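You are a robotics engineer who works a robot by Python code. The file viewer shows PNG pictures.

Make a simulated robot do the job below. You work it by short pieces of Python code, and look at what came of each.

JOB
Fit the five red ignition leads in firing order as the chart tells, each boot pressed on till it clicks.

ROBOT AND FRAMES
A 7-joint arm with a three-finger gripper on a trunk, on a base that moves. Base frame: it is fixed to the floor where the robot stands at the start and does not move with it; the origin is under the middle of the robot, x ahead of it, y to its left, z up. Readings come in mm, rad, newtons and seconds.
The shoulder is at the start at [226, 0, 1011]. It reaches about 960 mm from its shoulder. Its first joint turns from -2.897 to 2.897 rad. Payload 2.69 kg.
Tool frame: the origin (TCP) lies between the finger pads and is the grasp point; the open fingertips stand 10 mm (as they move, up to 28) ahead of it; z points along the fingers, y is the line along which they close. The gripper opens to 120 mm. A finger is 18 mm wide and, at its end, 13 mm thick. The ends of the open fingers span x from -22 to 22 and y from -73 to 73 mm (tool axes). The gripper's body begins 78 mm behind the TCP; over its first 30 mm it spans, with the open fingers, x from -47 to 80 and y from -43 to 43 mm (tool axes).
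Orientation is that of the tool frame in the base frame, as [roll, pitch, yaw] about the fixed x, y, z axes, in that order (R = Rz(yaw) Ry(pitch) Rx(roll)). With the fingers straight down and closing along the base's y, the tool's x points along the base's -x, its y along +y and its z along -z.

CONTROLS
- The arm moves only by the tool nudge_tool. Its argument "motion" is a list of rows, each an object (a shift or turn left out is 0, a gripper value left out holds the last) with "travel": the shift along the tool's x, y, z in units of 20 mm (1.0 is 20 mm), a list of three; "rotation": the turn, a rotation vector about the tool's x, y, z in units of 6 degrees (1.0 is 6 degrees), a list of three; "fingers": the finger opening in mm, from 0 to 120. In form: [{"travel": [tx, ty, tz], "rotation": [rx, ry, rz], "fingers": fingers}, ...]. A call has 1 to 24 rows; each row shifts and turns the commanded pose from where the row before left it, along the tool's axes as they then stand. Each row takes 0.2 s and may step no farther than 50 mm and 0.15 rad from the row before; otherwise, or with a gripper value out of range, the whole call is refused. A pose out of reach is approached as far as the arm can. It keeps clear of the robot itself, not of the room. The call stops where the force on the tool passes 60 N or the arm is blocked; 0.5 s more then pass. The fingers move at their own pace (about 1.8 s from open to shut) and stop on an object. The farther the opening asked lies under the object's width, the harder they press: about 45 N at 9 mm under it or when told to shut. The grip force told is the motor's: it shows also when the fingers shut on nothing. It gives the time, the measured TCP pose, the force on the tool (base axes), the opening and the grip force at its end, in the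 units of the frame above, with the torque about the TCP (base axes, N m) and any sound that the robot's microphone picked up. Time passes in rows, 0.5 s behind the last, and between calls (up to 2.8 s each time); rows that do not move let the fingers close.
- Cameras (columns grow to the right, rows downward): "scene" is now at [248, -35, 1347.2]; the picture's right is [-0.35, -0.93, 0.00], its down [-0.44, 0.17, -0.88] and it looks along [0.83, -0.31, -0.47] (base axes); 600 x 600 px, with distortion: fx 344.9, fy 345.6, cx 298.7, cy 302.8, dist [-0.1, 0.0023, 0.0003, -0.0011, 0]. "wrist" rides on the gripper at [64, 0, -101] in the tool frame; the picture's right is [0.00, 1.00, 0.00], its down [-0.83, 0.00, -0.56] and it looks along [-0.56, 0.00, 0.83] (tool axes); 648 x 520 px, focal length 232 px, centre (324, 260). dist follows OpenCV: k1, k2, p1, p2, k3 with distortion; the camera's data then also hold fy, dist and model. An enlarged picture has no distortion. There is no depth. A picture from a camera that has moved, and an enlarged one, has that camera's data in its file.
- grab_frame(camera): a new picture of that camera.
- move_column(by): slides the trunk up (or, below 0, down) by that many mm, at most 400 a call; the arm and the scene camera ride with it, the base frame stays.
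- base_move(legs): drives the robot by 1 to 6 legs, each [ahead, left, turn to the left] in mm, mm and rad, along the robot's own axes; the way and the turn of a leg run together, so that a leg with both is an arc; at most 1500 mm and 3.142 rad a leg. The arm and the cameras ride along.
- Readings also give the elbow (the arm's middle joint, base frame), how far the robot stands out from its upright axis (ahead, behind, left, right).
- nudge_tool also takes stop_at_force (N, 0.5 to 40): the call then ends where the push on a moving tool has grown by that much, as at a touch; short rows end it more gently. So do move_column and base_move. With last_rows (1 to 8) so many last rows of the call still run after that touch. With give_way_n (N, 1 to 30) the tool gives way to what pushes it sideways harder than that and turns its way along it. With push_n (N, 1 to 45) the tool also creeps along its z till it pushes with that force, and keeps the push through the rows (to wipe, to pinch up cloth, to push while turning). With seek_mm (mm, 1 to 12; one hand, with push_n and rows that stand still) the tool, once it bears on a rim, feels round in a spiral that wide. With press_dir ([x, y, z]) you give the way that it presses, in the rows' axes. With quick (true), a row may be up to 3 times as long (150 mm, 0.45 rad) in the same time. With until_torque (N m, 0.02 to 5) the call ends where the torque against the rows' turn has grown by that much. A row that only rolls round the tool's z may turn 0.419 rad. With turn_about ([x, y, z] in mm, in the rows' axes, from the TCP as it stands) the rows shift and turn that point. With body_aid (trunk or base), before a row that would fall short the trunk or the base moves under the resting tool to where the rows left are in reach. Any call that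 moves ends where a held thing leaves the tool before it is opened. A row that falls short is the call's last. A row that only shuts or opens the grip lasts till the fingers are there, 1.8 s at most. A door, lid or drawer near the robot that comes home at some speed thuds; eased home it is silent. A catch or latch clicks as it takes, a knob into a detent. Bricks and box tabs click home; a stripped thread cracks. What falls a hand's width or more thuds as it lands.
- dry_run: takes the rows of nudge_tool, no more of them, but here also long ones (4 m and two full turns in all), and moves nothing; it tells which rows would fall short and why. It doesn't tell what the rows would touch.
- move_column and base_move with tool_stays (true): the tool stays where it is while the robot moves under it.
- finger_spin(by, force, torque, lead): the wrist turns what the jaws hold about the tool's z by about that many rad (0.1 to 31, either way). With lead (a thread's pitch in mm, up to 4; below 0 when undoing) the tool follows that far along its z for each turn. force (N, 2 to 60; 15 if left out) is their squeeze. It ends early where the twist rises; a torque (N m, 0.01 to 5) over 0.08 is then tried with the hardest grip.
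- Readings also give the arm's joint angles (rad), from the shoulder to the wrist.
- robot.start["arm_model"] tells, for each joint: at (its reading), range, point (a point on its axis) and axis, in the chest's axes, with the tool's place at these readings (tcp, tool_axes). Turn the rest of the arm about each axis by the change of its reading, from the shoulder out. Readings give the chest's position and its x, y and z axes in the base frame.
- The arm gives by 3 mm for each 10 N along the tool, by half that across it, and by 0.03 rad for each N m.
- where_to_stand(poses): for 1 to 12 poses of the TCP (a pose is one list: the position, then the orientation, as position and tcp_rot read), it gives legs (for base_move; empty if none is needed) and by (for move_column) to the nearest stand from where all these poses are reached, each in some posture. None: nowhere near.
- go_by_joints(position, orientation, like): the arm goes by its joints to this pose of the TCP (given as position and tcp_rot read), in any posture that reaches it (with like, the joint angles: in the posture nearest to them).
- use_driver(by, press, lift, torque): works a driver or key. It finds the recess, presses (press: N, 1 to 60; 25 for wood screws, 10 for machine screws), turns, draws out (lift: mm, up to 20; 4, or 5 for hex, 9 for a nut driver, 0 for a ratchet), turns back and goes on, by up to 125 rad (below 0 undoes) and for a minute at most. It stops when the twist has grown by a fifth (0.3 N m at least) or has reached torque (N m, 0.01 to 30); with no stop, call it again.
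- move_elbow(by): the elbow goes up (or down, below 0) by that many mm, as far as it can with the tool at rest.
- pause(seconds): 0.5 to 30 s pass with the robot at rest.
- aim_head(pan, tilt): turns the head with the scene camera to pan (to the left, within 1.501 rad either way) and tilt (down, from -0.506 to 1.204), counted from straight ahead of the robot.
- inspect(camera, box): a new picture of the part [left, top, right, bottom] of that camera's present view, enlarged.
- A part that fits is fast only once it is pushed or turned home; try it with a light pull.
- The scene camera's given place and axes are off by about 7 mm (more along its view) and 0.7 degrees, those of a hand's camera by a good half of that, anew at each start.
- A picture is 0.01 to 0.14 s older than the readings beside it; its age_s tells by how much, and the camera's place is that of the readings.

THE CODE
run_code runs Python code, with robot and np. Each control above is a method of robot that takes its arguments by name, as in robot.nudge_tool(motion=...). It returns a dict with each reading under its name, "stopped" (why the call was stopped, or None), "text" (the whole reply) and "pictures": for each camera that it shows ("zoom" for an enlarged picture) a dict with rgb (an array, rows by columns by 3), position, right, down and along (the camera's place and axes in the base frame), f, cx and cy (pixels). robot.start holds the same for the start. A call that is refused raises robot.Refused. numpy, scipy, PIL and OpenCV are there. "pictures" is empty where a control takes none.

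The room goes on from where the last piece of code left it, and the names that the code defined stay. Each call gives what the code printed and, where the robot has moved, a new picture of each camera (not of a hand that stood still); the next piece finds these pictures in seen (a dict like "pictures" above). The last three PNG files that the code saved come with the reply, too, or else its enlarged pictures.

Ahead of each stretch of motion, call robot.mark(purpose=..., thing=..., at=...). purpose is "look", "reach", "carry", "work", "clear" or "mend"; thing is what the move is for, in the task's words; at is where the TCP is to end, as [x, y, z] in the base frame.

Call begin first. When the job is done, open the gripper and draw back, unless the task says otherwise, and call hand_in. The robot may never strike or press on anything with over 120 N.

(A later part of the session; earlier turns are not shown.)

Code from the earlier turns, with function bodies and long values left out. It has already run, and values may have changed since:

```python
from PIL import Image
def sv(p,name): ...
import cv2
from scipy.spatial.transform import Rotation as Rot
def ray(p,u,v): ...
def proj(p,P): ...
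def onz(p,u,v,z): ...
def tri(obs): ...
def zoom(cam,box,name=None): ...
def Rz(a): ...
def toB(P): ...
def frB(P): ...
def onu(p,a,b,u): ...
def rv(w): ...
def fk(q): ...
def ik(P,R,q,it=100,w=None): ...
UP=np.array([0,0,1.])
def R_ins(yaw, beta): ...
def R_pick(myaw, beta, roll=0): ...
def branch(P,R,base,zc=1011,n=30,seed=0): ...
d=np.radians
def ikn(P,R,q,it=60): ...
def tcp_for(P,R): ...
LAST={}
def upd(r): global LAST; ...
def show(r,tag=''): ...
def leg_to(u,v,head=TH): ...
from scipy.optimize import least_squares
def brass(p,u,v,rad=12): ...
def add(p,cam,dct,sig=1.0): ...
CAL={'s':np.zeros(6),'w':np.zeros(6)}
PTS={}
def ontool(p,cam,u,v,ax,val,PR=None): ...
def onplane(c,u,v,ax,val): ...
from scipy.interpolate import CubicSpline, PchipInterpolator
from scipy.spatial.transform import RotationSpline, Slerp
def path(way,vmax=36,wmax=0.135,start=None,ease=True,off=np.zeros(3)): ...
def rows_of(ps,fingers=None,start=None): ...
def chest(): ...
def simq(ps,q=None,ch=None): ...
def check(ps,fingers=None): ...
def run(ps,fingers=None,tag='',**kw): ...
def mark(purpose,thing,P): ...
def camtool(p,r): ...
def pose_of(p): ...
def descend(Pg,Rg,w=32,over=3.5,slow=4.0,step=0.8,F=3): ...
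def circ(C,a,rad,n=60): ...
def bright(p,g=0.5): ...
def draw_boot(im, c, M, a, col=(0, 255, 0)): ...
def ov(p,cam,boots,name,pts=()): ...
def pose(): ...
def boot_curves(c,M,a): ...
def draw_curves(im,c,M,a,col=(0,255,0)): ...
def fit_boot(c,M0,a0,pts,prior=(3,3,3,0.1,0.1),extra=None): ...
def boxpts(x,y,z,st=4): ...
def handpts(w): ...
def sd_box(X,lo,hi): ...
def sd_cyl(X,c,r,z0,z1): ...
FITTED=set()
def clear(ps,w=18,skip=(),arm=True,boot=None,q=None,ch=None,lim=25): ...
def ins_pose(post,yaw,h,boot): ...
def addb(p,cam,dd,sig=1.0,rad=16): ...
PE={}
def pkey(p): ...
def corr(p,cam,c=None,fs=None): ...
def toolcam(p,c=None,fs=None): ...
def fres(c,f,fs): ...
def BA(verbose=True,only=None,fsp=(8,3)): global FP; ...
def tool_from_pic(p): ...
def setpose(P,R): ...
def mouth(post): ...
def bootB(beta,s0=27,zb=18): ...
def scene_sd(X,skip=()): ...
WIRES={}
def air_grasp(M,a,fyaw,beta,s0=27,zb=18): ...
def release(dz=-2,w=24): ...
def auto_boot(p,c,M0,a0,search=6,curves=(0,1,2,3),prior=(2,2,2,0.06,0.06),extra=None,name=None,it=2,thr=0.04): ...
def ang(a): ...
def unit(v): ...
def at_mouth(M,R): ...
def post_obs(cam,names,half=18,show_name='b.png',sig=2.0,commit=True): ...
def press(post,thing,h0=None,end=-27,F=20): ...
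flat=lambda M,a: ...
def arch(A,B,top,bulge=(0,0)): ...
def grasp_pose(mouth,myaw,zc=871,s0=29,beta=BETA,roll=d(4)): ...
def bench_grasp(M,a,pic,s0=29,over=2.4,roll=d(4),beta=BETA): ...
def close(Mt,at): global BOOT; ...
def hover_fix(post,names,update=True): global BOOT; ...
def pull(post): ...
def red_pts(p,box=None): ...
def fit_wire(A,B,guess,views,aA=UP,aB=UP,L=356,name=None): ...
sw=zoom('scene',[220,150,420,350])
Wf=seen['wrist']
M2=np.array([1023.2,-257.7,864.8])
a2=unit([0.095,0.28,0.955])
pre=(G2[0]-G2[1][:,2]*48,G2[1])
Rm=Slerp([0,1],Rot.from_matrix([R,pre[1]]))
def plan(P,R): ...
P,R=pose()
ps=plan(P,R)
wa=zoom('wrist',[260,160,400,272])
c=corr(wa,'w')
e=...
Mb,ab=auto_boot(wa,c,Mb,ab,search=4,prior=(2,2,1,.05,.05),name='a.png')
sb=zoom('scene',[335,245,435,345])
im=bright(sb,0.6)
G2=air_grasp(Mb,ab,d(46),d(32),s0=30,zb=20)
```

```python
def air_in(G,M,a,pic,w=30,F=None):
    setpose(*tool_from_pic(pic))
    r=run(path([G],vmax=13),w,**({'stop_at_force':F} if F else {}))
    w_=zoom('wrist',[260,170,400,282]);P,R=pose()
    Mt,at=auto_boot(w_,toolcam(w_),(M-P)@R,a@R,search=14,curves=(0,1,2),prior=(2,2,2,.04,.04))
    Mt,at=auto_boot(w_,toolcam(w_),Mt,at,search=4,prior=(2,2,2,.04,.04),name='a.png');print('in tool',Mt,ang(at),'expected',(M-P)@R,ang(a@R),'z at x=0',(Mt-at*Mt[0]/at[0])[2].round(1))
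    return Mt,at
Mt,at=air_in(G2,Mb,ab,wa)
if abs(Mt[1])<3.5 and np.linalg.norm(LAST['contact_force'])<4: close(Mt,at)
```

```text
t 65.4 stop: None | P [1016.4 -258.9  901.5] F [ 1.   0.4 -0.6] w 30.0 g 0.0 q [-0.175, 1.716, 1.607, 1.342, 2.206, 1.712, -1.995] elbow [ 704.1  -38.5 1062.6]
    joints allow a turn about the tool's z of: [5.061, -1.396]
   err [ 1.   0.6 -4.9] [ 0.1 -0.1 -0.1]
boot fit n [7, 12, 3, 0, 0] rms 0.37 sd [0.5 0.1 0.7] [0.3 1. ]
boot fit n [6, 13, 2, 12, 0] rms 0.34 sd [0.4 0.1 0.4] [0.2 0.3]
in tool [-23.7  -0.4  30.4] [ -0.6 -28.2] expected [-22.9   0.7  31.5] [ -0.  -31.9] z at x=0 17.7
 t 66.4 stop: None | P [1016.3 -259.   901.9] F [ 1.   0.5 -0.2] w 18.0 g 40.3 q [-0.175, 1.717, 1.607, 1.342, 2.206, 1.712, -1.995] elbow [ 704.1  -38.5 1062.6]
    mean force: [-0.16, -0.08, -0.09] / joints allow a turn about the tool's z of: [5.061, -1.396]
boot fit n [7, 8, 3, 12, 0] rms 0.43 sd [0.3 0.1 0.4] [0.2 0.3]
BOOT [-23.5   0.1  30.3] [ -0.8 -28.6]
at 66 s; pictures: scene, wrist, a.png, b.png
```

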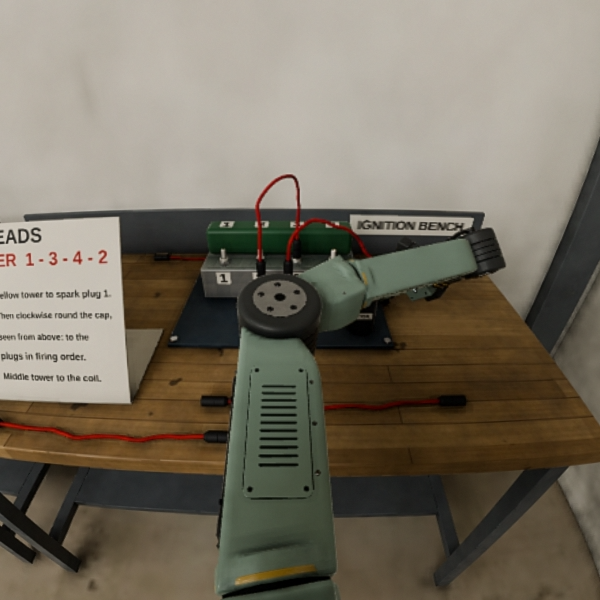

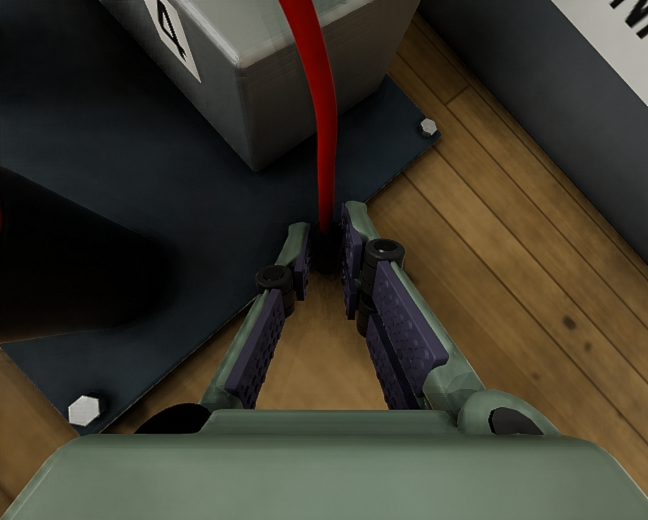

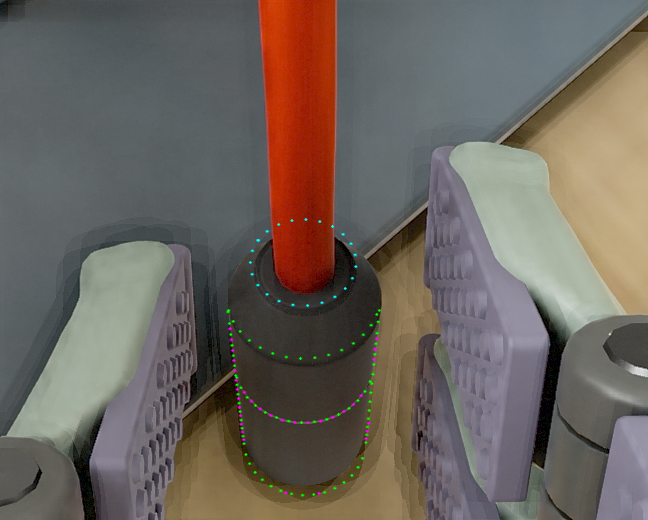

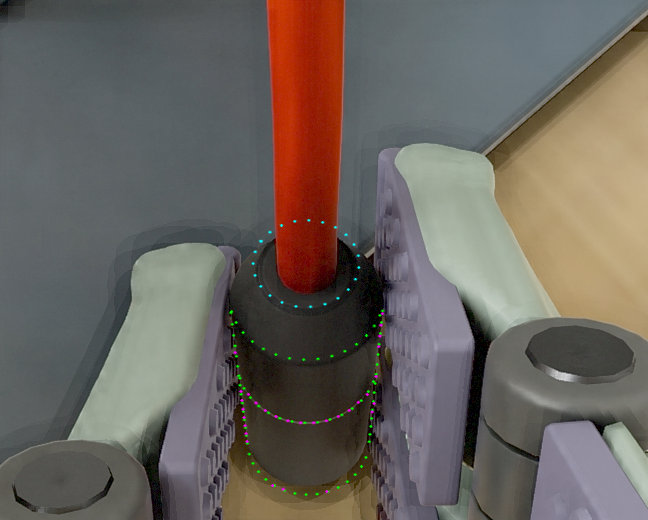

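```python
w=zoom('wrist',[260,170,400,282]);c=toolcam(w)
Mt,at,e,sd=fit_boot(c,np.array([-22.9,0,31.5]),unit([.85,0,-.53]),[(0,231,300),(0,244,440),(0,383,300),(0,368,440),(2,305,485),(2,265,471),(2,346,471),(3,305,423),(4,306,366)]);print(Mt,ang(at),e)
BOOT=auto_boot(w,c,Mt,at,search=3.5,prior=(1,1,1,.02,.02),name='a.png');print(BOOT[0],ang(BOOT[1]))
WIRES.pop('w2',None)
YAW=d(22);Ph,Rh=ins_pose('p4',YAW,16,BOOT)
clear([ins_pose('p4',YAW,-21,BOOT)],26,skip=['p4'],q=[-0.6,1.8,1.6,1.7,2.2,1.3,-1.4],lim=30)
P,R=pose();Rm=Slerp([0,1],Rot.from_matrix([R,Rh]))
ps=path([at_mouth([1024,-263,900],Rm(0.15).as_matrix()),at_mouth([1025,-240,985],Rm(0.6).as_matrix()),at_mouth([1045,-170,1012],Rm(0.95).as_matrix()),(Ph,Rh)],vmax=26,wmax=0.12)
check(ps);clear(ps[1:],18,boot=BOOT)
```

```text
[-23.3  -0.2  32.3] [ -0.3 -31.7] [ 1.4 -2.2 -1.4  2.6 -0.7 -0.  -0.6  0.8  0. ]
boot fit n [9, 8, 13, 11, 0] rms 0.28 sd [0.3 0.  0.4] [0.1 0.2]
[-23.2  -0.1  32.2] [ -0.4 -31.8]
clear: [(10.8, 'fing', 'cover', 0), (18.1, 'fing', 'block', 0), (24.0, 'body', 'coil', 0)]
  ik ok True min margin [2.32, 0.27, 0.97, 0.94, 0.59, 0.55, 1.47] end [-0.55, 1.89, 1.59, 1.63, 2.27, 1.45, -1.54] elbow [ 659.   83. 1123.]
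11 rows; model ok True end q [-0.54  1.92  1.54  1.59  2.23  1.48 -1.47] elbow [ 656.   80. 1135.] wrist [ 860. -217. 1157.]
every row is in reach
clear: [(16.0, 'boot', 'p4', 9), (21.1, 'fing', 'p4', 9), (23.9, 'fing', 'cover', 9)]
  ik ok True min margin [2.32, 0.22, 0.97, 0.98, 0.63, 0.28, 1.08] end [-0.54, 1.92, 1.54, 1.59, 2.23, 1.48, -1.47] elbow [ 656.   80. 1135.]
at 66 s; pictures: scene, wrist, a.png
```

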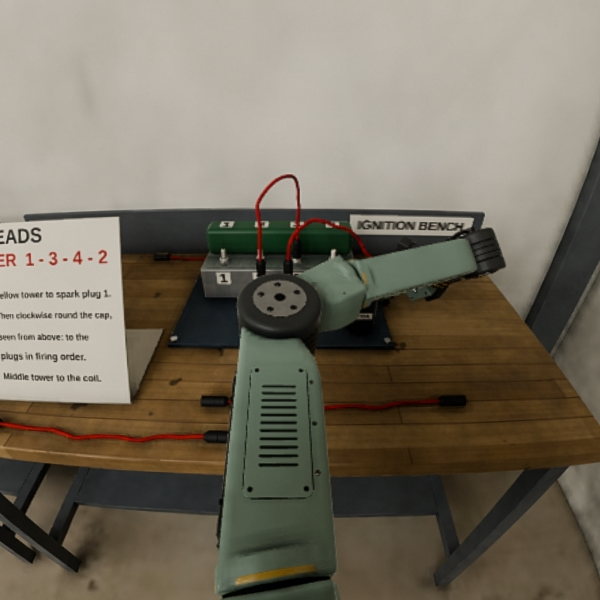

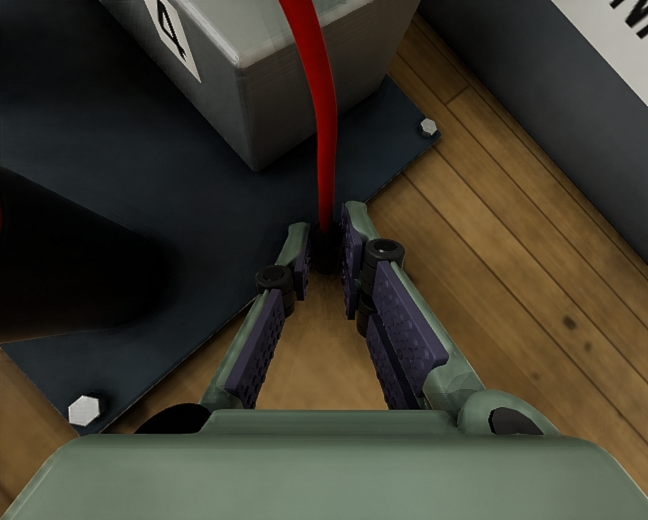

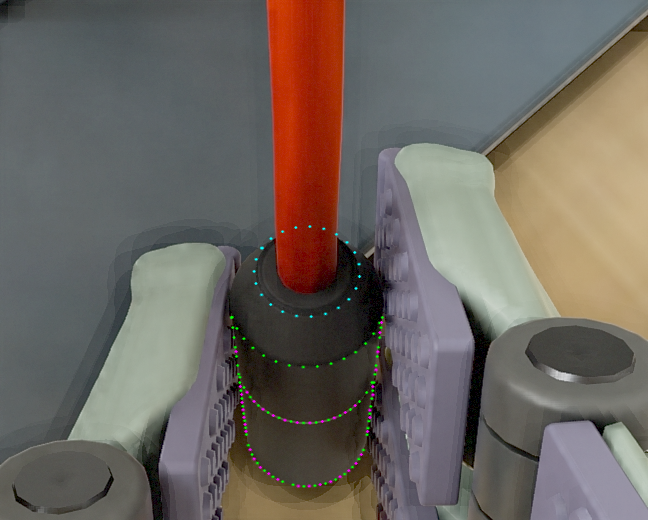

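```python
mark('carry','second lead boot to spark plug 4',ins_pose('p4',YAW,-21,BOOT)[0])
r=run(ps)
f,full=hover_fix('p4',['p1','p2'])
Image.fromarray(bright(zoom('wrist',[270,220,380,308]),0.8)).save('c.png')
```

```text
t 69.1 stop: None | P [1042.7 -143.4 1033.7] F [-0.4 -0.8 -0.5] w 18.0 g 40.8 q [-0.548, 1.922, 1.531, 1.599, 2.229, 1.482, -1.475] elbow [ 654.    81.9 1138.4]
    joints allow a turn about the tool's z of: [4.538, -1.92]
   err [-2.6 -0.9  0.6] [-0.1  0.  -0.1]
p1 not found [324.5 260. ]
p2 pred [323.9 260. ] seen [334.3 264.7]
boot fit n [8, 7, 14, 10, 0] rms 0.27 sd [0.2 0.1 0.3] [0.1 0.2]
in hand now [-23.1  -0.1  32.1] [ -0.6 -31.9] was [-23.2  -0.1  32.2] [ -0.4 -31.8]
at 69 s; pictures: scene, wrist, b.png, a.png, c.png
```

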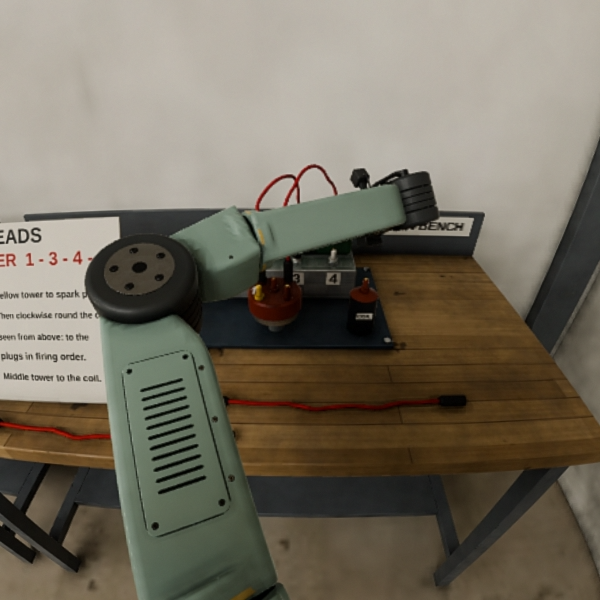

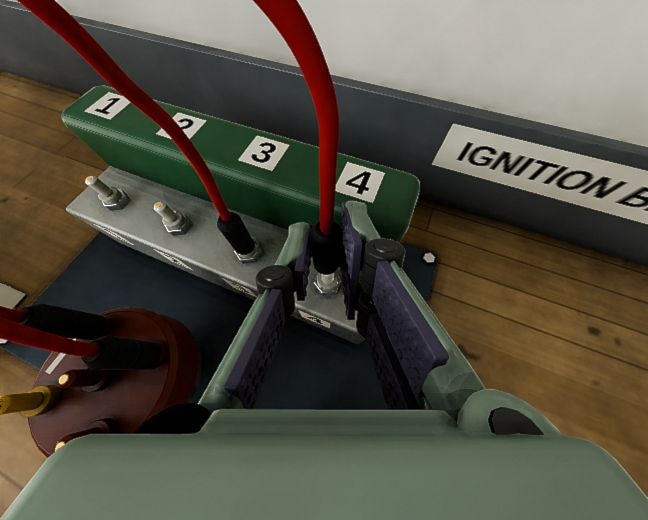

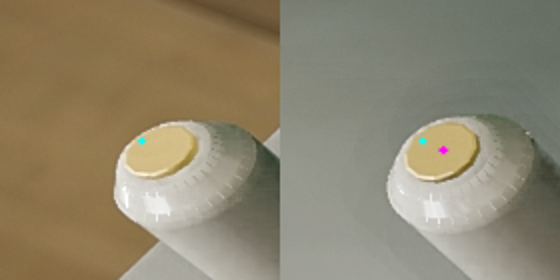

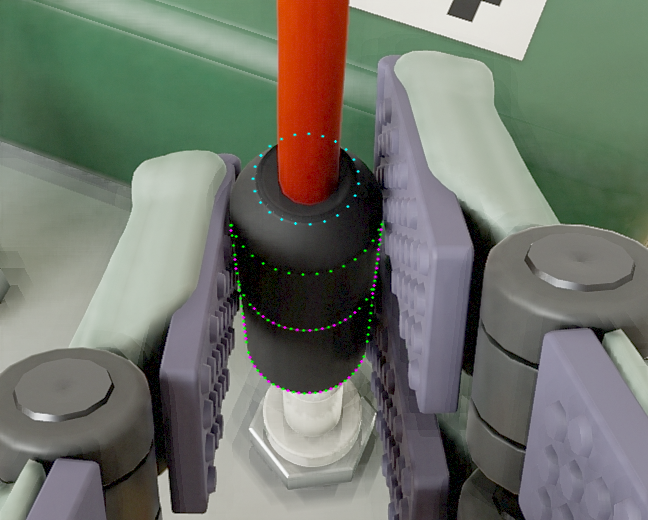

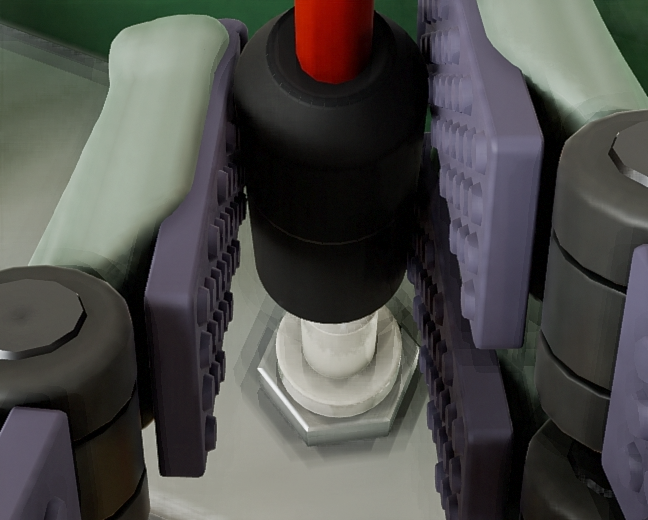

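```python
def refine(found,extra=()):
    obs=[(z,PTS[n],c_) for n,(z,c_) in found.items()]+list(extra)
    def res(x): return np.r_[np.ravel([(proj(corr(z,'w',CAL['w']+x),X)-c_)/2.5 for z,X,c_ in obs]),x/[.9,.9,.9,2,2,2]]
    s=least_squares(res,np.zeros(6),loss='soft_l1');PE[pkey(obs[0][0])]=s.x;print('pe',s.x,'res',(s.fun[:-6]*2.5).round(1))
def collar_view(post,name='c.png'):
    z=zoom('wrist',[270,220,380,308]);im=bright(z,0.8);c=corr(z,'w')
    for rad,h in((9.2,-21),(5.5,-21)):
        for x in proj(c,circ(PTS[post]+UP*h,UP,rad,30)): cv2.circle(im,tuple((x*16).astype(int)),16,(255,0,255),-1,cv2.LINE_AA,4)
    Image.fromarray(im).save(name)
f,full=post_obs('wrist',['p2','CT'],commit=False)
refine(f);collar_view('p4')
Pt,Rt=tool_from_pic(full);off=Pt+Rt@BOOT[0]-PTS['p4'];print(Pt,pose()[0],'mouth-post',off,np.degrees(np.arcsin((Rt@BOOT[1])[:2])))
```

```text
p2 pred [323.9 260. ] seen [334.3 264.7]
CT pred [324.4 259.8] seen [349.7 251.9]
pe [-0.2 -0.1 -1.8 -0.3 -0.6  0.6] res [ 0.9 -0.5 -0.8  0.3]
[1041.9 -144.1 1036. ] [1042.7 -143.4 1033.7] mouth-post [-3.4 -1.7 18.8] [0.  0.1]
at 69 s; pictures: b.png, c.png
```

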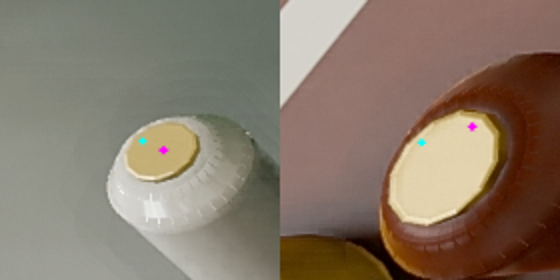

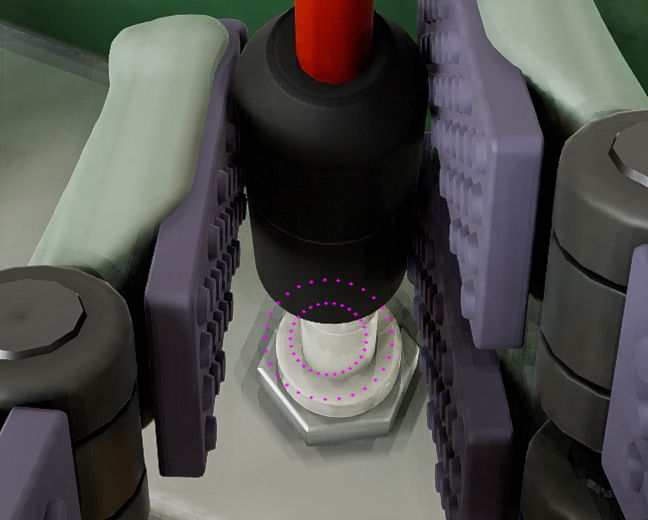

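```python
f['CT']=(f['CT'][0],np.array([336.3,273.3]))
zc_=zoom('wrist',[270,220,380,308])
refine(f,[(zc_,PTS['p4']-UP*21.5,np.array([339,349.]))]);collar_view('p4')
Pt,Rt=tool_from_pic(full);off=Pt+Rt@BOOT[0]-PTS['p4'];print(Pt,pose()[0],'mouth-post',off,np.degrees(np.arcsin((Rt@BOOT[1])[:2])))
```

```text
pe [-1.8 -1.   0.6  0.4 -0.4 -0.2] res [-0.1  1.7 -0.2 -0.6 -0.5 -1.4]
[1043.  -142.  1034.2] [1042.7 -143.4 1033.7] mouth-post [-2.2  0.4 17.1] [-0.   0.1]
at 69 s; pictures: c.png
```

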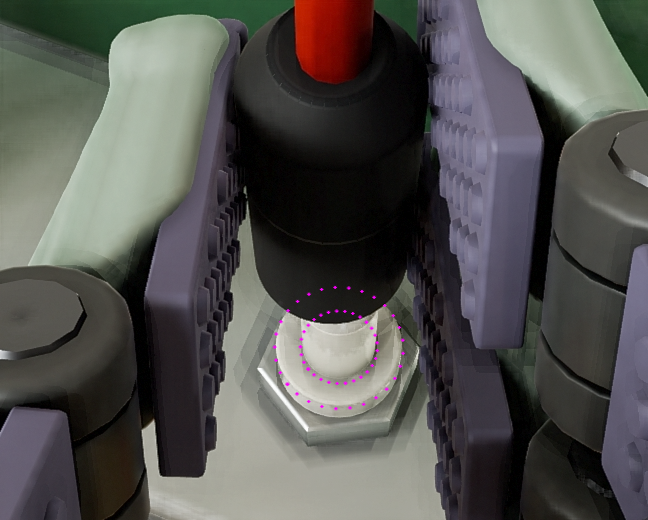

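```python
def press(post,thing,end=-30,F=22):
    P,R=pose();h=(P+R@BOOT[0]-PTS[post])[2]
    hs=[x for x in (h-5,h-9) if x>5.5]+[4,2,0,-2,-4.5,-7,-10,-13,-16]+list(np.arange(-18,end-0.1,-2))
    ps=[ins_pose(post,YAW,x,BOOT) for x in hs]
    mark('work',thing,ins_pose(post,YAW,-21,BOOT)[0])
    r=run(ps,stop_at_force=F);print(mouth(post),r['ft_torque']);return r
setpose(Pt,Rt)
r=press('p4','press the boot on spark plug 4')
if 'snap' in r['text']: r=pull('p4')
w=zoom('wrist',[260,190,400,302]);Image.fromarray(bright(w,0.6)).save('a.png')
```

```text
t 73.0 stop: None | P [1045.2 -142.4  996.2] F [-2.5 -0.4 16.4] w 18.0 g 41.0 q [-0.545, 1.869, 1.583, 1.63, 2.3, 1.464, -1.534] elbow [ 662.7   85.6 1116.5]
    joints allow a turn about the tool's z of: [4.712, -1.92] / heard: snap
   err [-0.1  0.1  9.1] [ 0.1 -0.7 -0.1]
(array([  0.4,   0.1, -20.7]), array([-0.7, -0.1])) [0.09, -0.09, 0.01]
 t 74.3 stop: None | P [1046.4 -143.4  996.3] F [-4.3  0.1 -3.8] w 18.0 g 41.3 q [-0.545, 1.873, 1.576, 1.623, 2.278, 1.468, -1.52] elbow [ 660.1   86.4 1121.2]
    mean force: [-2.92, 1.23, -3.33] / joints allow a turn about the tool's z of: [4.538, -1.92]
   err [  1.5  -0.9 -11.5] [-0.2  1.1  0.1]
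(array([  0.9,  -0.9, -20.9]), array([0.3, 0.1]))
at 74 s; pictures: scene, wrist, a.png
```

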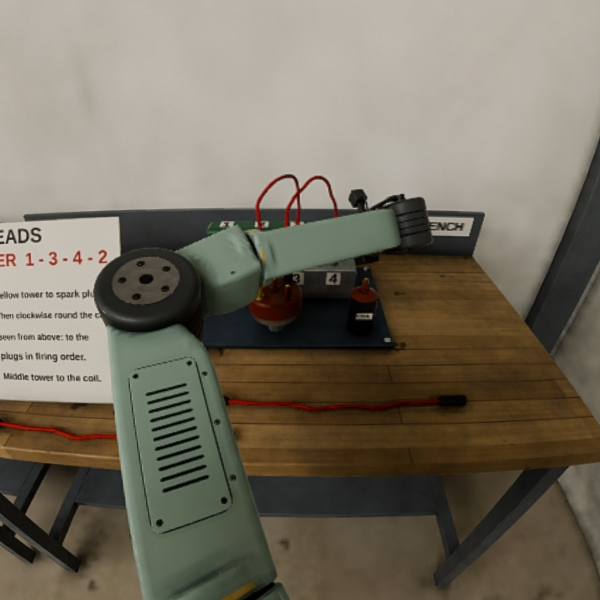

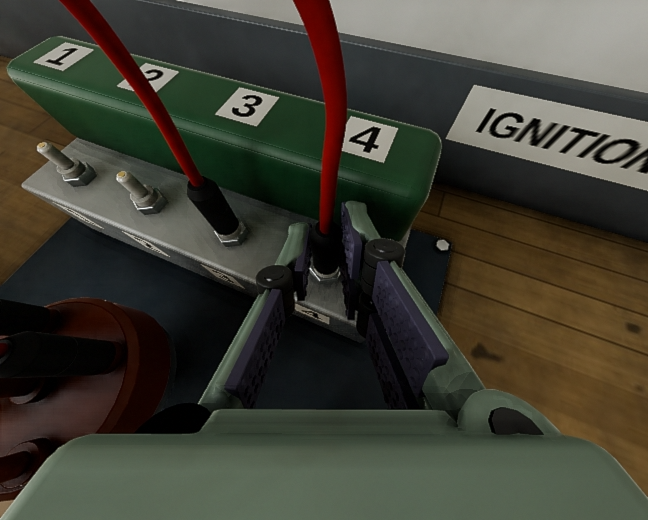

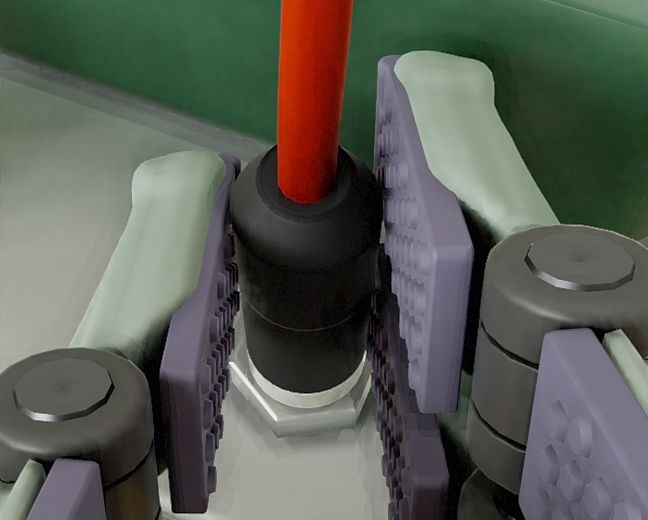

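```python
FITTED.add('p4');WIRES['w2']=(arch('RR','p4',1150),8);WIRES['w1']=(arch('RL','p3',1152,(5,0)),8)
b20=(np.array([-27.5,0,35.0]),unit([np.cos(d(20)),0,-np.sin(d(20))]))
for y in(-45,-38,-30,-22,45):
    print(y,end=' ');clear([ins_pose('CT',d(y),h,b20) for h in(-21,0,15)],24,skip=['CT'],q=[-1.4,1.6,1.4,1.9,1.2,0.6,0.3])
Pg,Rg=grasp_pose(PTS['Blm'],d(90));print(Pg)
P,R=pose();Rm=Slerp([0,1],Rot.from_matrix([R,Rg]))
def plan(P,R): return path([(P-R[:,2]*35+UP*4,R),(np.array([930,-175,1058.]),Rm(0.12).as_matrix()),(np.array([815,-80,1035.]),Rm(0.55).as_matrix()),(np.array([755,45,975.]),Rm(0.92).as_matrix()),(Pg+UP*38,Rg)],vmax=34,wmax=0.135)
ps=plan(P,R);check(ps);clear(ps[1:],26,lim=40);clear(ps[4:],34,lim=40)
```

```text
-45 clear: [(0.9, 'fing', 'RL', 0), (2.0, 'fing', 'w1', 1), (4.6, 'fing', 'FR', 0), (7.1, 'fing', 'FL', 0), (14.0, 'fing', 'cap', 0), (21.5, 'fing', 'w2', 0), (22.4, 'fing', 'RR', 0)]
  ik ok True min margin [1.43, 0.62, 1.25, 0.65, 1.76, 1.3, 2.53] end [-1.41, 1.54, 1.26, 1.89, 1.06, 0.71, 0.44] elbow [ 439.  288. 1012.]
-38 clear: [(0.6, 'fing', 'RL', 0), (1.8, 'fing', 'w1', 1), (4.1, 'fing', 'FR', 0), (11.0, 'fing', 'FL', 0), (14.0, 'fing', 'cap', 0), (19.8, 'fing', 'w2', 0), (20.8, 'fing', 'RR', 0)]
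  ik ok True min margin [1.38, 0.52, 1.17, 0.55, 1.62, 1.46, 2.78] end [-1.47, 1.65, 1.33, 1.99, 1.2, 0.55, 0.21] elbow [ 420.  291. 1047.]
-30 clear: [(1.0, 'fing', 'RL', 0), (2.4, 'fing', 'w1', 2), (3.1, 'fing', 'FR', 0), (9.5, 'fing', 'FL', 0), (14.0, 'fing', 'cap', 0), (18.0, 'fing', 'w2', 0), (19.0, 'fing', 'RR', 0)]
  ik ok True min margin [1.34, 0.28, 1.03, 0.45, 1.3, 1.7, 2.71] end [-1.53, 1.89, 1.44, 2.09, 1.41, 0.31, -0.19] elbow [ 400.  277. 1126.]
-22 clear: [(1.4, 'fing', 'FR', 0), (3.0, 'fing', 'RL', 0), (4.6, 'fing', 'w1', 2), (8.7, 'fing', 'FL', 0), (14.0, 'fing', 'cap', 0), (16.2, 'fing', 'w2', 0), (17.4, 'fing', 'RR', 0)]
  ik ok True min margin [1.35, 0.3, 1.11, 0.37, 0.76, 1.54, 2.18] end [-1.51, 1.86, 1.4, 2.17, 1.96, 0.43, -0.78] elbow [ 404.  278. 1120.]
45 clear: [(0.9, 'fing', 'RR', 0), (1.9, 'fing', 'w2', 0), (4.9, 'fing', 'FL', 0), (7.0, 'fing', 'FR', 0), (14.0, 'fing', 'cap', 0), (21.0, 'fing', 'w1', 2), (22.4, 'fing', 'RL', 0)]
  ik ok False min margin [2.1, 0.28, 1.04, 0.52, 0.4, 0.0, 1.16] end [-0.76, 1.89, 1.47, 2.02, 2.4, 2.01, -1.8] elbow [ 620.  146. 1126.]
[746.1  59.7 894.2]
21 rows; model ok True end q [-1.16  1.79  1.32  2.03  1.43  2.01  0.71] elbow [ 521.  244. 1099.] wrist [ 762.  -21. 1153.]
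every row is in reach
clear: [(18.2, 'fing', 'w2', 0), (23.7, 'fing', 'p4', 0), (33.2, 'fing', 'coil', 3), (38.5, 'fing', 'bench', 19)]
  ik ok True min margin [1.7, 0.15, 1.06, 0.53, 0.66, 0.0, 1.49] end [-1.16, 1.79, 1.32, 2.03, 1.43, 2.01, 0.71] elbow [ 521.  244. 1099.]
clear: [(33.0, 'fing', 'coil', 0), (38.6, 'fing', 'bench', 16)]
  ik ok True min margin [1.7, 0.14, 1.22, 0.53, 0.92, 0.0, 1.69] end [-1.16, 1.79, 1.32, 2.03, 1.43, 2.01, 0.71] elbow [ 521.  244. 1099.]
at 74 s; pictures: scene, wrist
```

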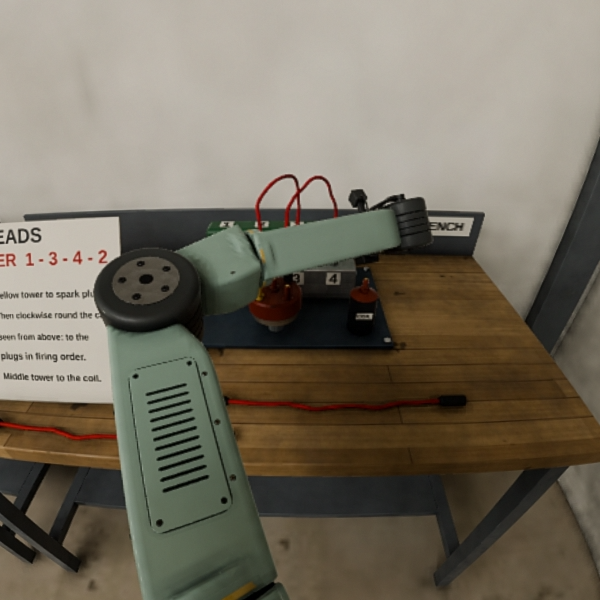

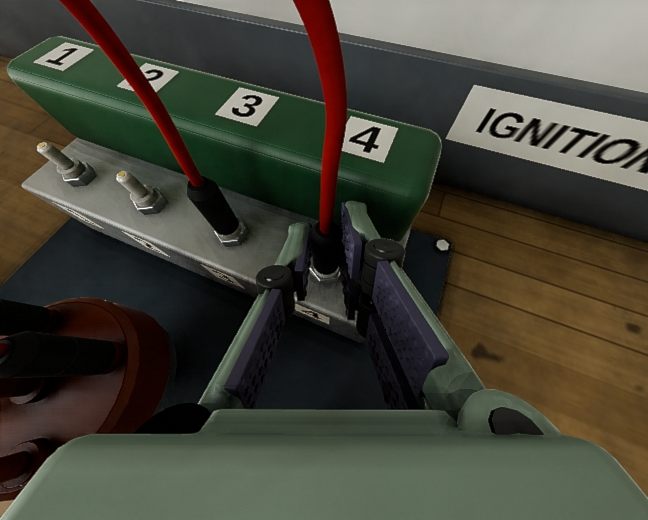

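```python
P,R=pose();mark('clear','second lead boot on spark plug 4',P-R[:,2]*35)
release(-2,26)
P,R=pose();ps=plan(P,R)
mark('reach','third lead, left boot',Pg)
r=run(ps,[26,26,26]+[34]*(len(ps)-3))
def see_flat(M,a,name='a.png'):
    wa=zoom('wrist',[260,160,400,272]);c=corr(wa,'w')
    M1,a1=auto_boot(wa,c,np.array(M,float),unit(a),search=14,curves=(0,1,2),prior=(3,3,3,.1,.1),extra=flat)
    M1,a1=auto_boot(wa,c,M1,a1,search=4,prior=(3,3,3,.1,.1),extra=flat,name=name);print(M1,a1*100);return M1,a1,wa
MB,aB,wa=see_flat(PTS['Blm'],PTS['Ble']-PTS['Blm'])
```

```text
release t 75.2 stop: None | P [1046.8 -142.6  996.7] F [-0.5 -0.4  0.1] w 25.8 g 0.1 q [-0.545, 1.873, 1.576, 1.623, 2.283, 1.466, -1.522] elbow [ 660.1   86.4 1121.2]
    joints allow a turn about the tool's z of: [4.712, -1.92]
 t 79.9 stop: None | P [743.8  59.2 933.2] F [0.2 0.2 0.2] w 34.1 g 0.1 q [-1.197, 1.951, 1.401, 2.04, 1.337, 1.852, 0.728] elbow [ 502.2  236.3 1147.7]
    joints allow a turn about the tool's z of: [2.269, -1.571]
   err [-2.3 -0.5  1. ] [ 0.1 -0.2  0.2]
boot fit n [12, 12, 14, 0, 0] rms 0.47 sd [0.1 0.3 0.3] [0.2 0.3]
boot fit n [14, 13, 14, 12, 0] rms 0.56 sd [0.1 0.3 0.2] [0.1 0.2]
[745.4  95.4 870.2] [  -0.6 -100.     0.8]
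at 80 s; pictures: scene, wrist, a.png
```

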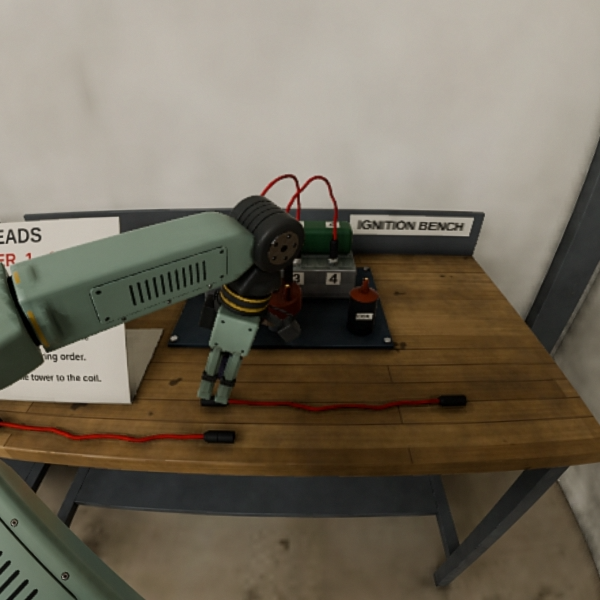

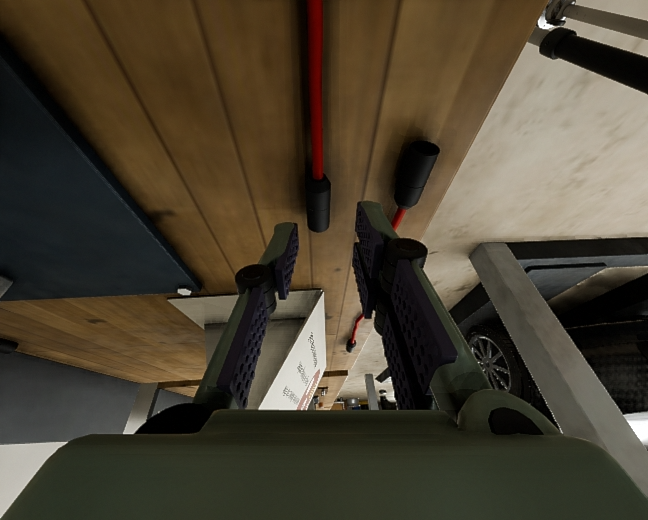

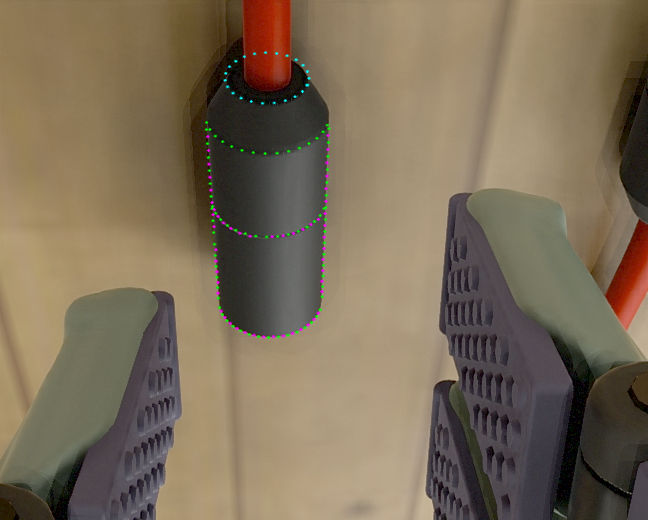

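```python
Mt,at=bench_grasp(MB,aB,wa,s0=29,over=2.4)
if abs(Mt[1])<3.5 and (Mt-at*Mt[0]/at[0])[2]<26: close(Mt,at)
```

```text
t 83.0 stop: stopped in row 13: the force on the tool changed by as much as was asked; the commanded pose now lies on the row's line, as far along as the tool got | P [747.5  57.6 892.8] F [-1.   0.1 -0.1] w 32.1 g 0.0 q [-1.173, 1.904, 1.485, 2.061, 1.401, 1.806, 0.709] elbow [ 511.6  235.2 1129.5]
    joints allow a turn about the tool's z of: [2.269, -3.665] / stopped in row 13: the force on the tool changed by as much as was asked; the commanded pose now lies on the row's line, as far along as the tool got
   err [ 0.8 -0.4  1.9] [0.1 0.4 0.1]
boot fit n [14, 12, 14, 0, 0] rms 0.18 sd [0.4 0.  0.6] [0.2 1. ]
boot fit n [14, 13, 14, 13, 0] rms 0.22 sd [0.3 0.  0.4] [0.1 0.2]
in tool [-28.7   0.4  35.5] [ -0.  -20.5] z at x=0 24.7
 t 83.9 stop: None | P [748.   58.7 892.2] F [-0.4  0.4  0.1] w 18.2 g 36.4 q [-1.176, 1.904, 1.485, 2.061, 1.403, 1.806, 0.712] elbow [ 512.3  235.7 1128.5]
    mean force: [-0.5, -0.09, 0.13] / joints allow a turn about the tool's z of: [2.269, -3.665]
boot fit n [2, 8, 14, 10, 0] rms 0.25 sd [0.3 0.  0.4] [0.1 0.2]
BOOT [-28.7  -0.3  35.3] [  0.1 -20.5]
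at 84 s; pictures: scene, wrist, a.png, b.png
```

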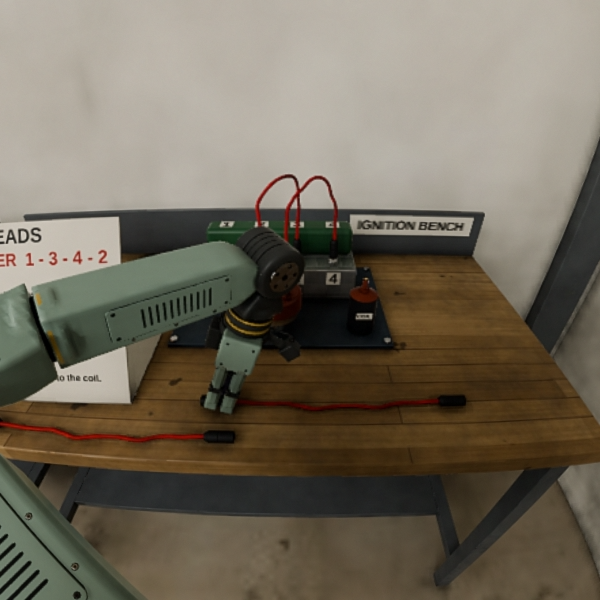

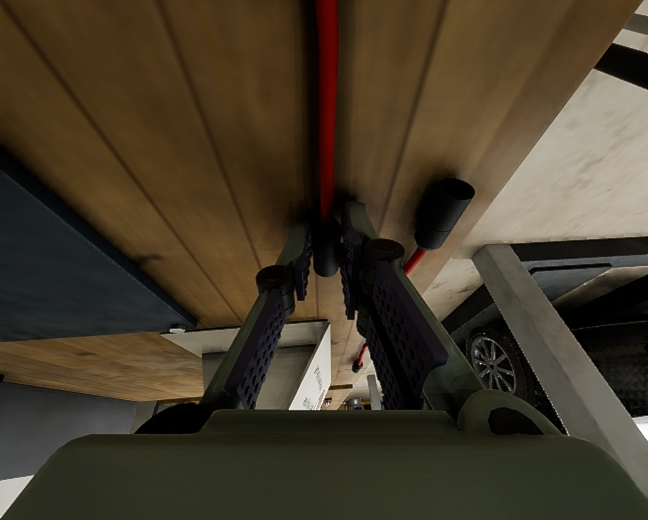

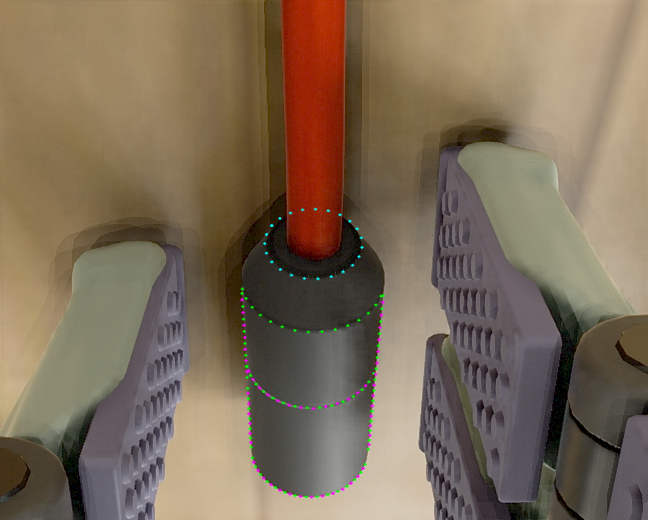

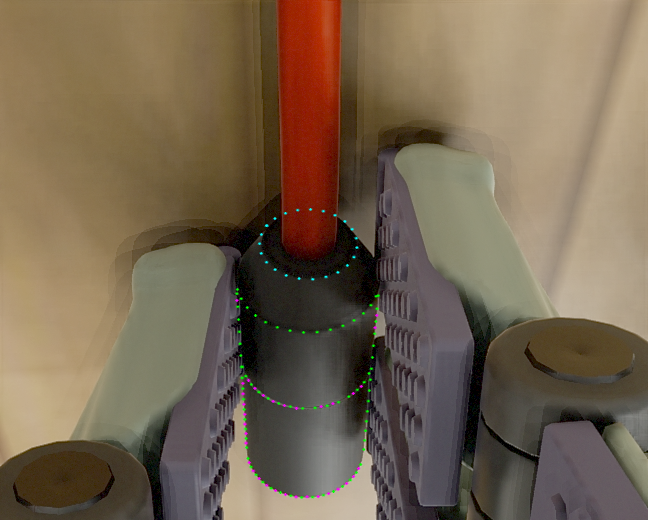

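```python
YAW=d(-28);Ph,Rh=ins_pose('CT',YAW,14,BOOT)
P,R=pose();Rm=Slerp([0,1],Rot.from_matrix([R,Rh]));hd=np.array([np.cos(YAW),np.sin(YAW),0])
ps=path([at_mouth([747,92,892],Rm(0.03).as_matrix()),at_mouth([775,55,965],Rm(0.45).as_matrix()),at_mouth(PTS['CT']-hd*85+UP*20,Rm(0.9).as_matrix()),at_mouth(PTS['CT']-hd*35+UP*20,Rh),(Ph,Rh)],vmax=28,wmax=0.12)
check(ps);clear(ps[2:],18,boot=BOOT)
mark('carry','third lead boot to the middle tower',ins_pose('CT',YAW,-21,BOOT)[0])
r=run(ps)
f,full=hover_fix('CT',['CT','FL','FR','p1','p2','coil'])
```

```text
19 rows; model ok True end q [-1.4   1.43  1.17  2.11  1.77  0.8  -0.28] elbow [444. 285. 974.] wrist [ 716.   99. 1123.]
every row is in reach
clear: [(5.4, 'fing', 'w1', 16), (11.5, 'fing', 'RL', 16), (14.0, 'boot', 'CT', 16), (18.4, 'boot', 'RL', 16), (18.4, 'boot', 'RR', 16), (18.5, 'fing', 'w2', 16), (18.9, 'boot', 'w1', 16), (18.9, 'boot', 'w2', 16), (20.6, 'boot', 'FL', 14)]
  ik ok True min margin [1.32, 0.26, 1.26, 0.4, 1.1, 0.25, 2.35] end [-1.4, 1.44, 1.17, 2.11, 1.77, 0.8, -0.28] elbow [443. 285. 976.]
 t 88.1 stop: None | P [ 909.8   -5.3 1041.5] F [-0.  -0.5  0.2] w 18.2 g 40.1 q [-1.393, 1.422, 1.159, 2.11, 1.775, 0.815, -0.276] elbow [443.4 281.7 969.4]
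    joints allow a turn about the tool's z of: [3.316, -2.967]
   err [-0.8 -0.9  0.8] [ 0.3 -0.1  0. ]
CT pred [323.7 260. ] seen [333.5 268.3]
FL pred [324.1 259.8] seen [334.7 261.5]
FR not found [323.9 260.2]
p1 pred [324.2 260. ] seen [331.2 259.6]
p2 pred [323.8 260.1] seen [331.1 260.4]
coil not found [324.2 259.9]
boot fit n [7, 7, 13, 10, 0] rms 0.25 sd [0.3 0.1 0.3] [0.1 0.2]
in hand now [-28.8  -0.5  35.2] [  0.4 -20.1] was [-28.7  -0.3  35.3] [  0.1 -20.5]
at 88 s; pictures: scene, wrist, b.png, a.png
```

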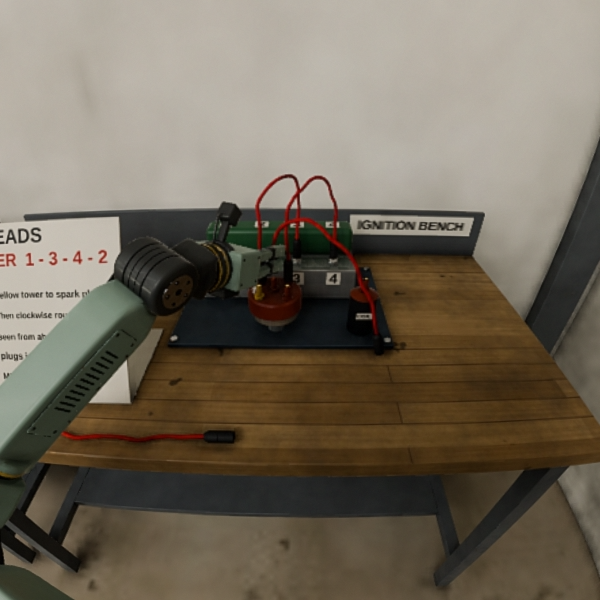

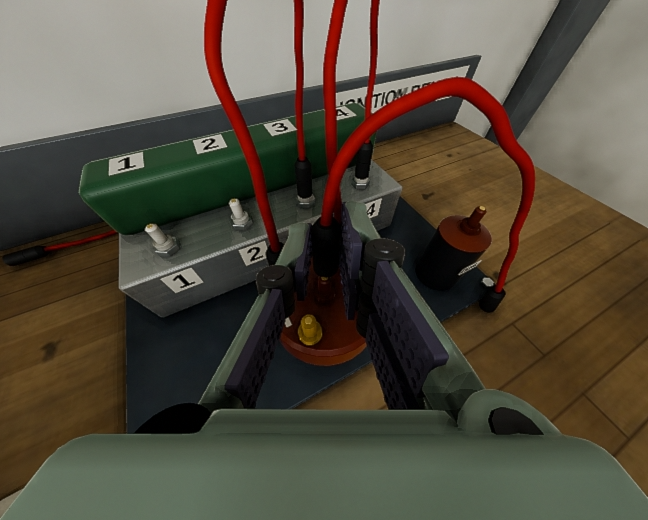

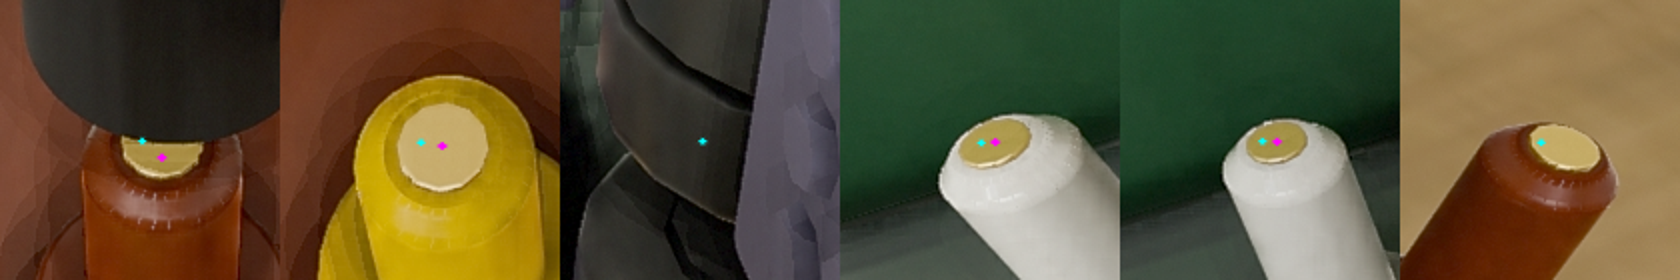

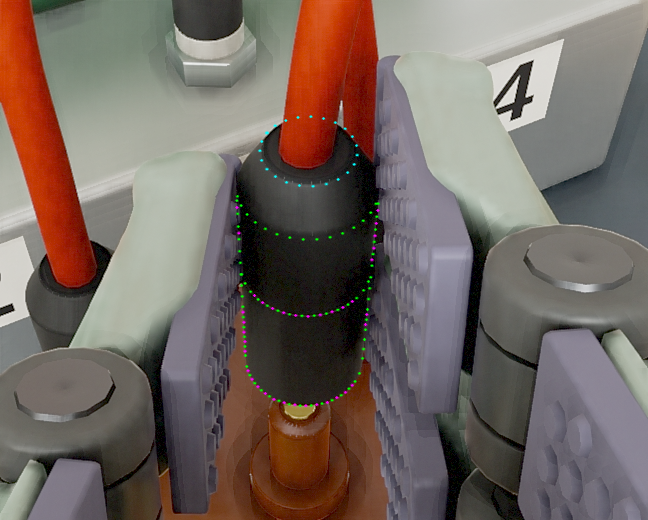

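```python
def fix_and_press(post,f,thing,drop=(),end=-30):
    global BOOT
    for k in drop: f.pop(k,None)
    refine(f)
    Pt,Rt=tool_from_pic(next(iter(f.values()))[0]);off=Pt+Rt@BOOT[0]-PTS[post];print(Pt,pose()[0],'mouth-post',off,np.degrees(np.arcsin((Rt@BOOT[1])[:2])))
    assert np.linalg.norm(Pt-pose()[0])<3
    setpose(Pt,Rt)
    r=press(post,thing,end=end)
    if 'snap' in r['text']: r=pull(post)
    w=zoom('wrist',[260,190,400,302]);Image.fromarray(bright(w,0.6)).save('a.png')
BOOT=(np.array([-28.8,-0.4,35.3]),unit([np.cos(d(20.3)),0.005,-np.sin(d(20.3))]))
fix_and_press('CT',f,'press the boot on the middle tower',drop=['CT'])
wb=zoom('wrist',[470,240,590,336]);Image.fromarray(bright(wb,0.6)).save('b.png');sb=zoom('scene',[335,290,435,390]);Image.fromarray(bright(sb,0.6)).save('c.png')
```

```text
pe [-1.1 -0.1  0.2 -0.  -0.5 -0.3] res [-0.5 -0.5  0.2  0.6 -0.4 -0. ]
[ 910.1   -5.6 1041.8] [ 909.8   -5.3 1041.5] mouth-post [-0.5 -0.7 14.9] [ 0.  -0.6]
 t 92.0 stop: None | P [ 910.2   -3.9 1005.1] F [ 0.2  0.1 16.2] w 18.2 g 39.6 q [-1.421, 1.335, 1.232, 2.14, 1.857, 0.764, -0.262] elbow [433.9 279.4 937.2]
    joints allow a turn about the tool's z of: [3.142, -2.967] / heard: snap
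   err [-0.3  0.5  8.3] [-0.7 -1.1  0.1]
(array([  0.4,   0. , -21.1]), array([-1.1,  0.7])) [-0.16, -0.22, 0.03]
 t 93.4 stop: None | P [ 911.6   -4.9 1005.5] F [-2.2  0.6 -8.6] w 18.2 g 39.0 q [-1.412, 1.358, 1.222, 2.131, 1.829, 0.789, -0.264] elbow [438.6 280.5 944.8]
    mean force: [-0.71, 1.66, -7.45] / joints allow a turn about the tool's z of: [3.491, -2.967]
   err [  1.4  -1.  -11.1] [ 0.5  1.6 -0.1]
(array([  0.7,  -0.6, -21.4]), array([0.5, 0.2]))
at 93 s; pictures: scene, wrist, a.png, b.png, c.png
```

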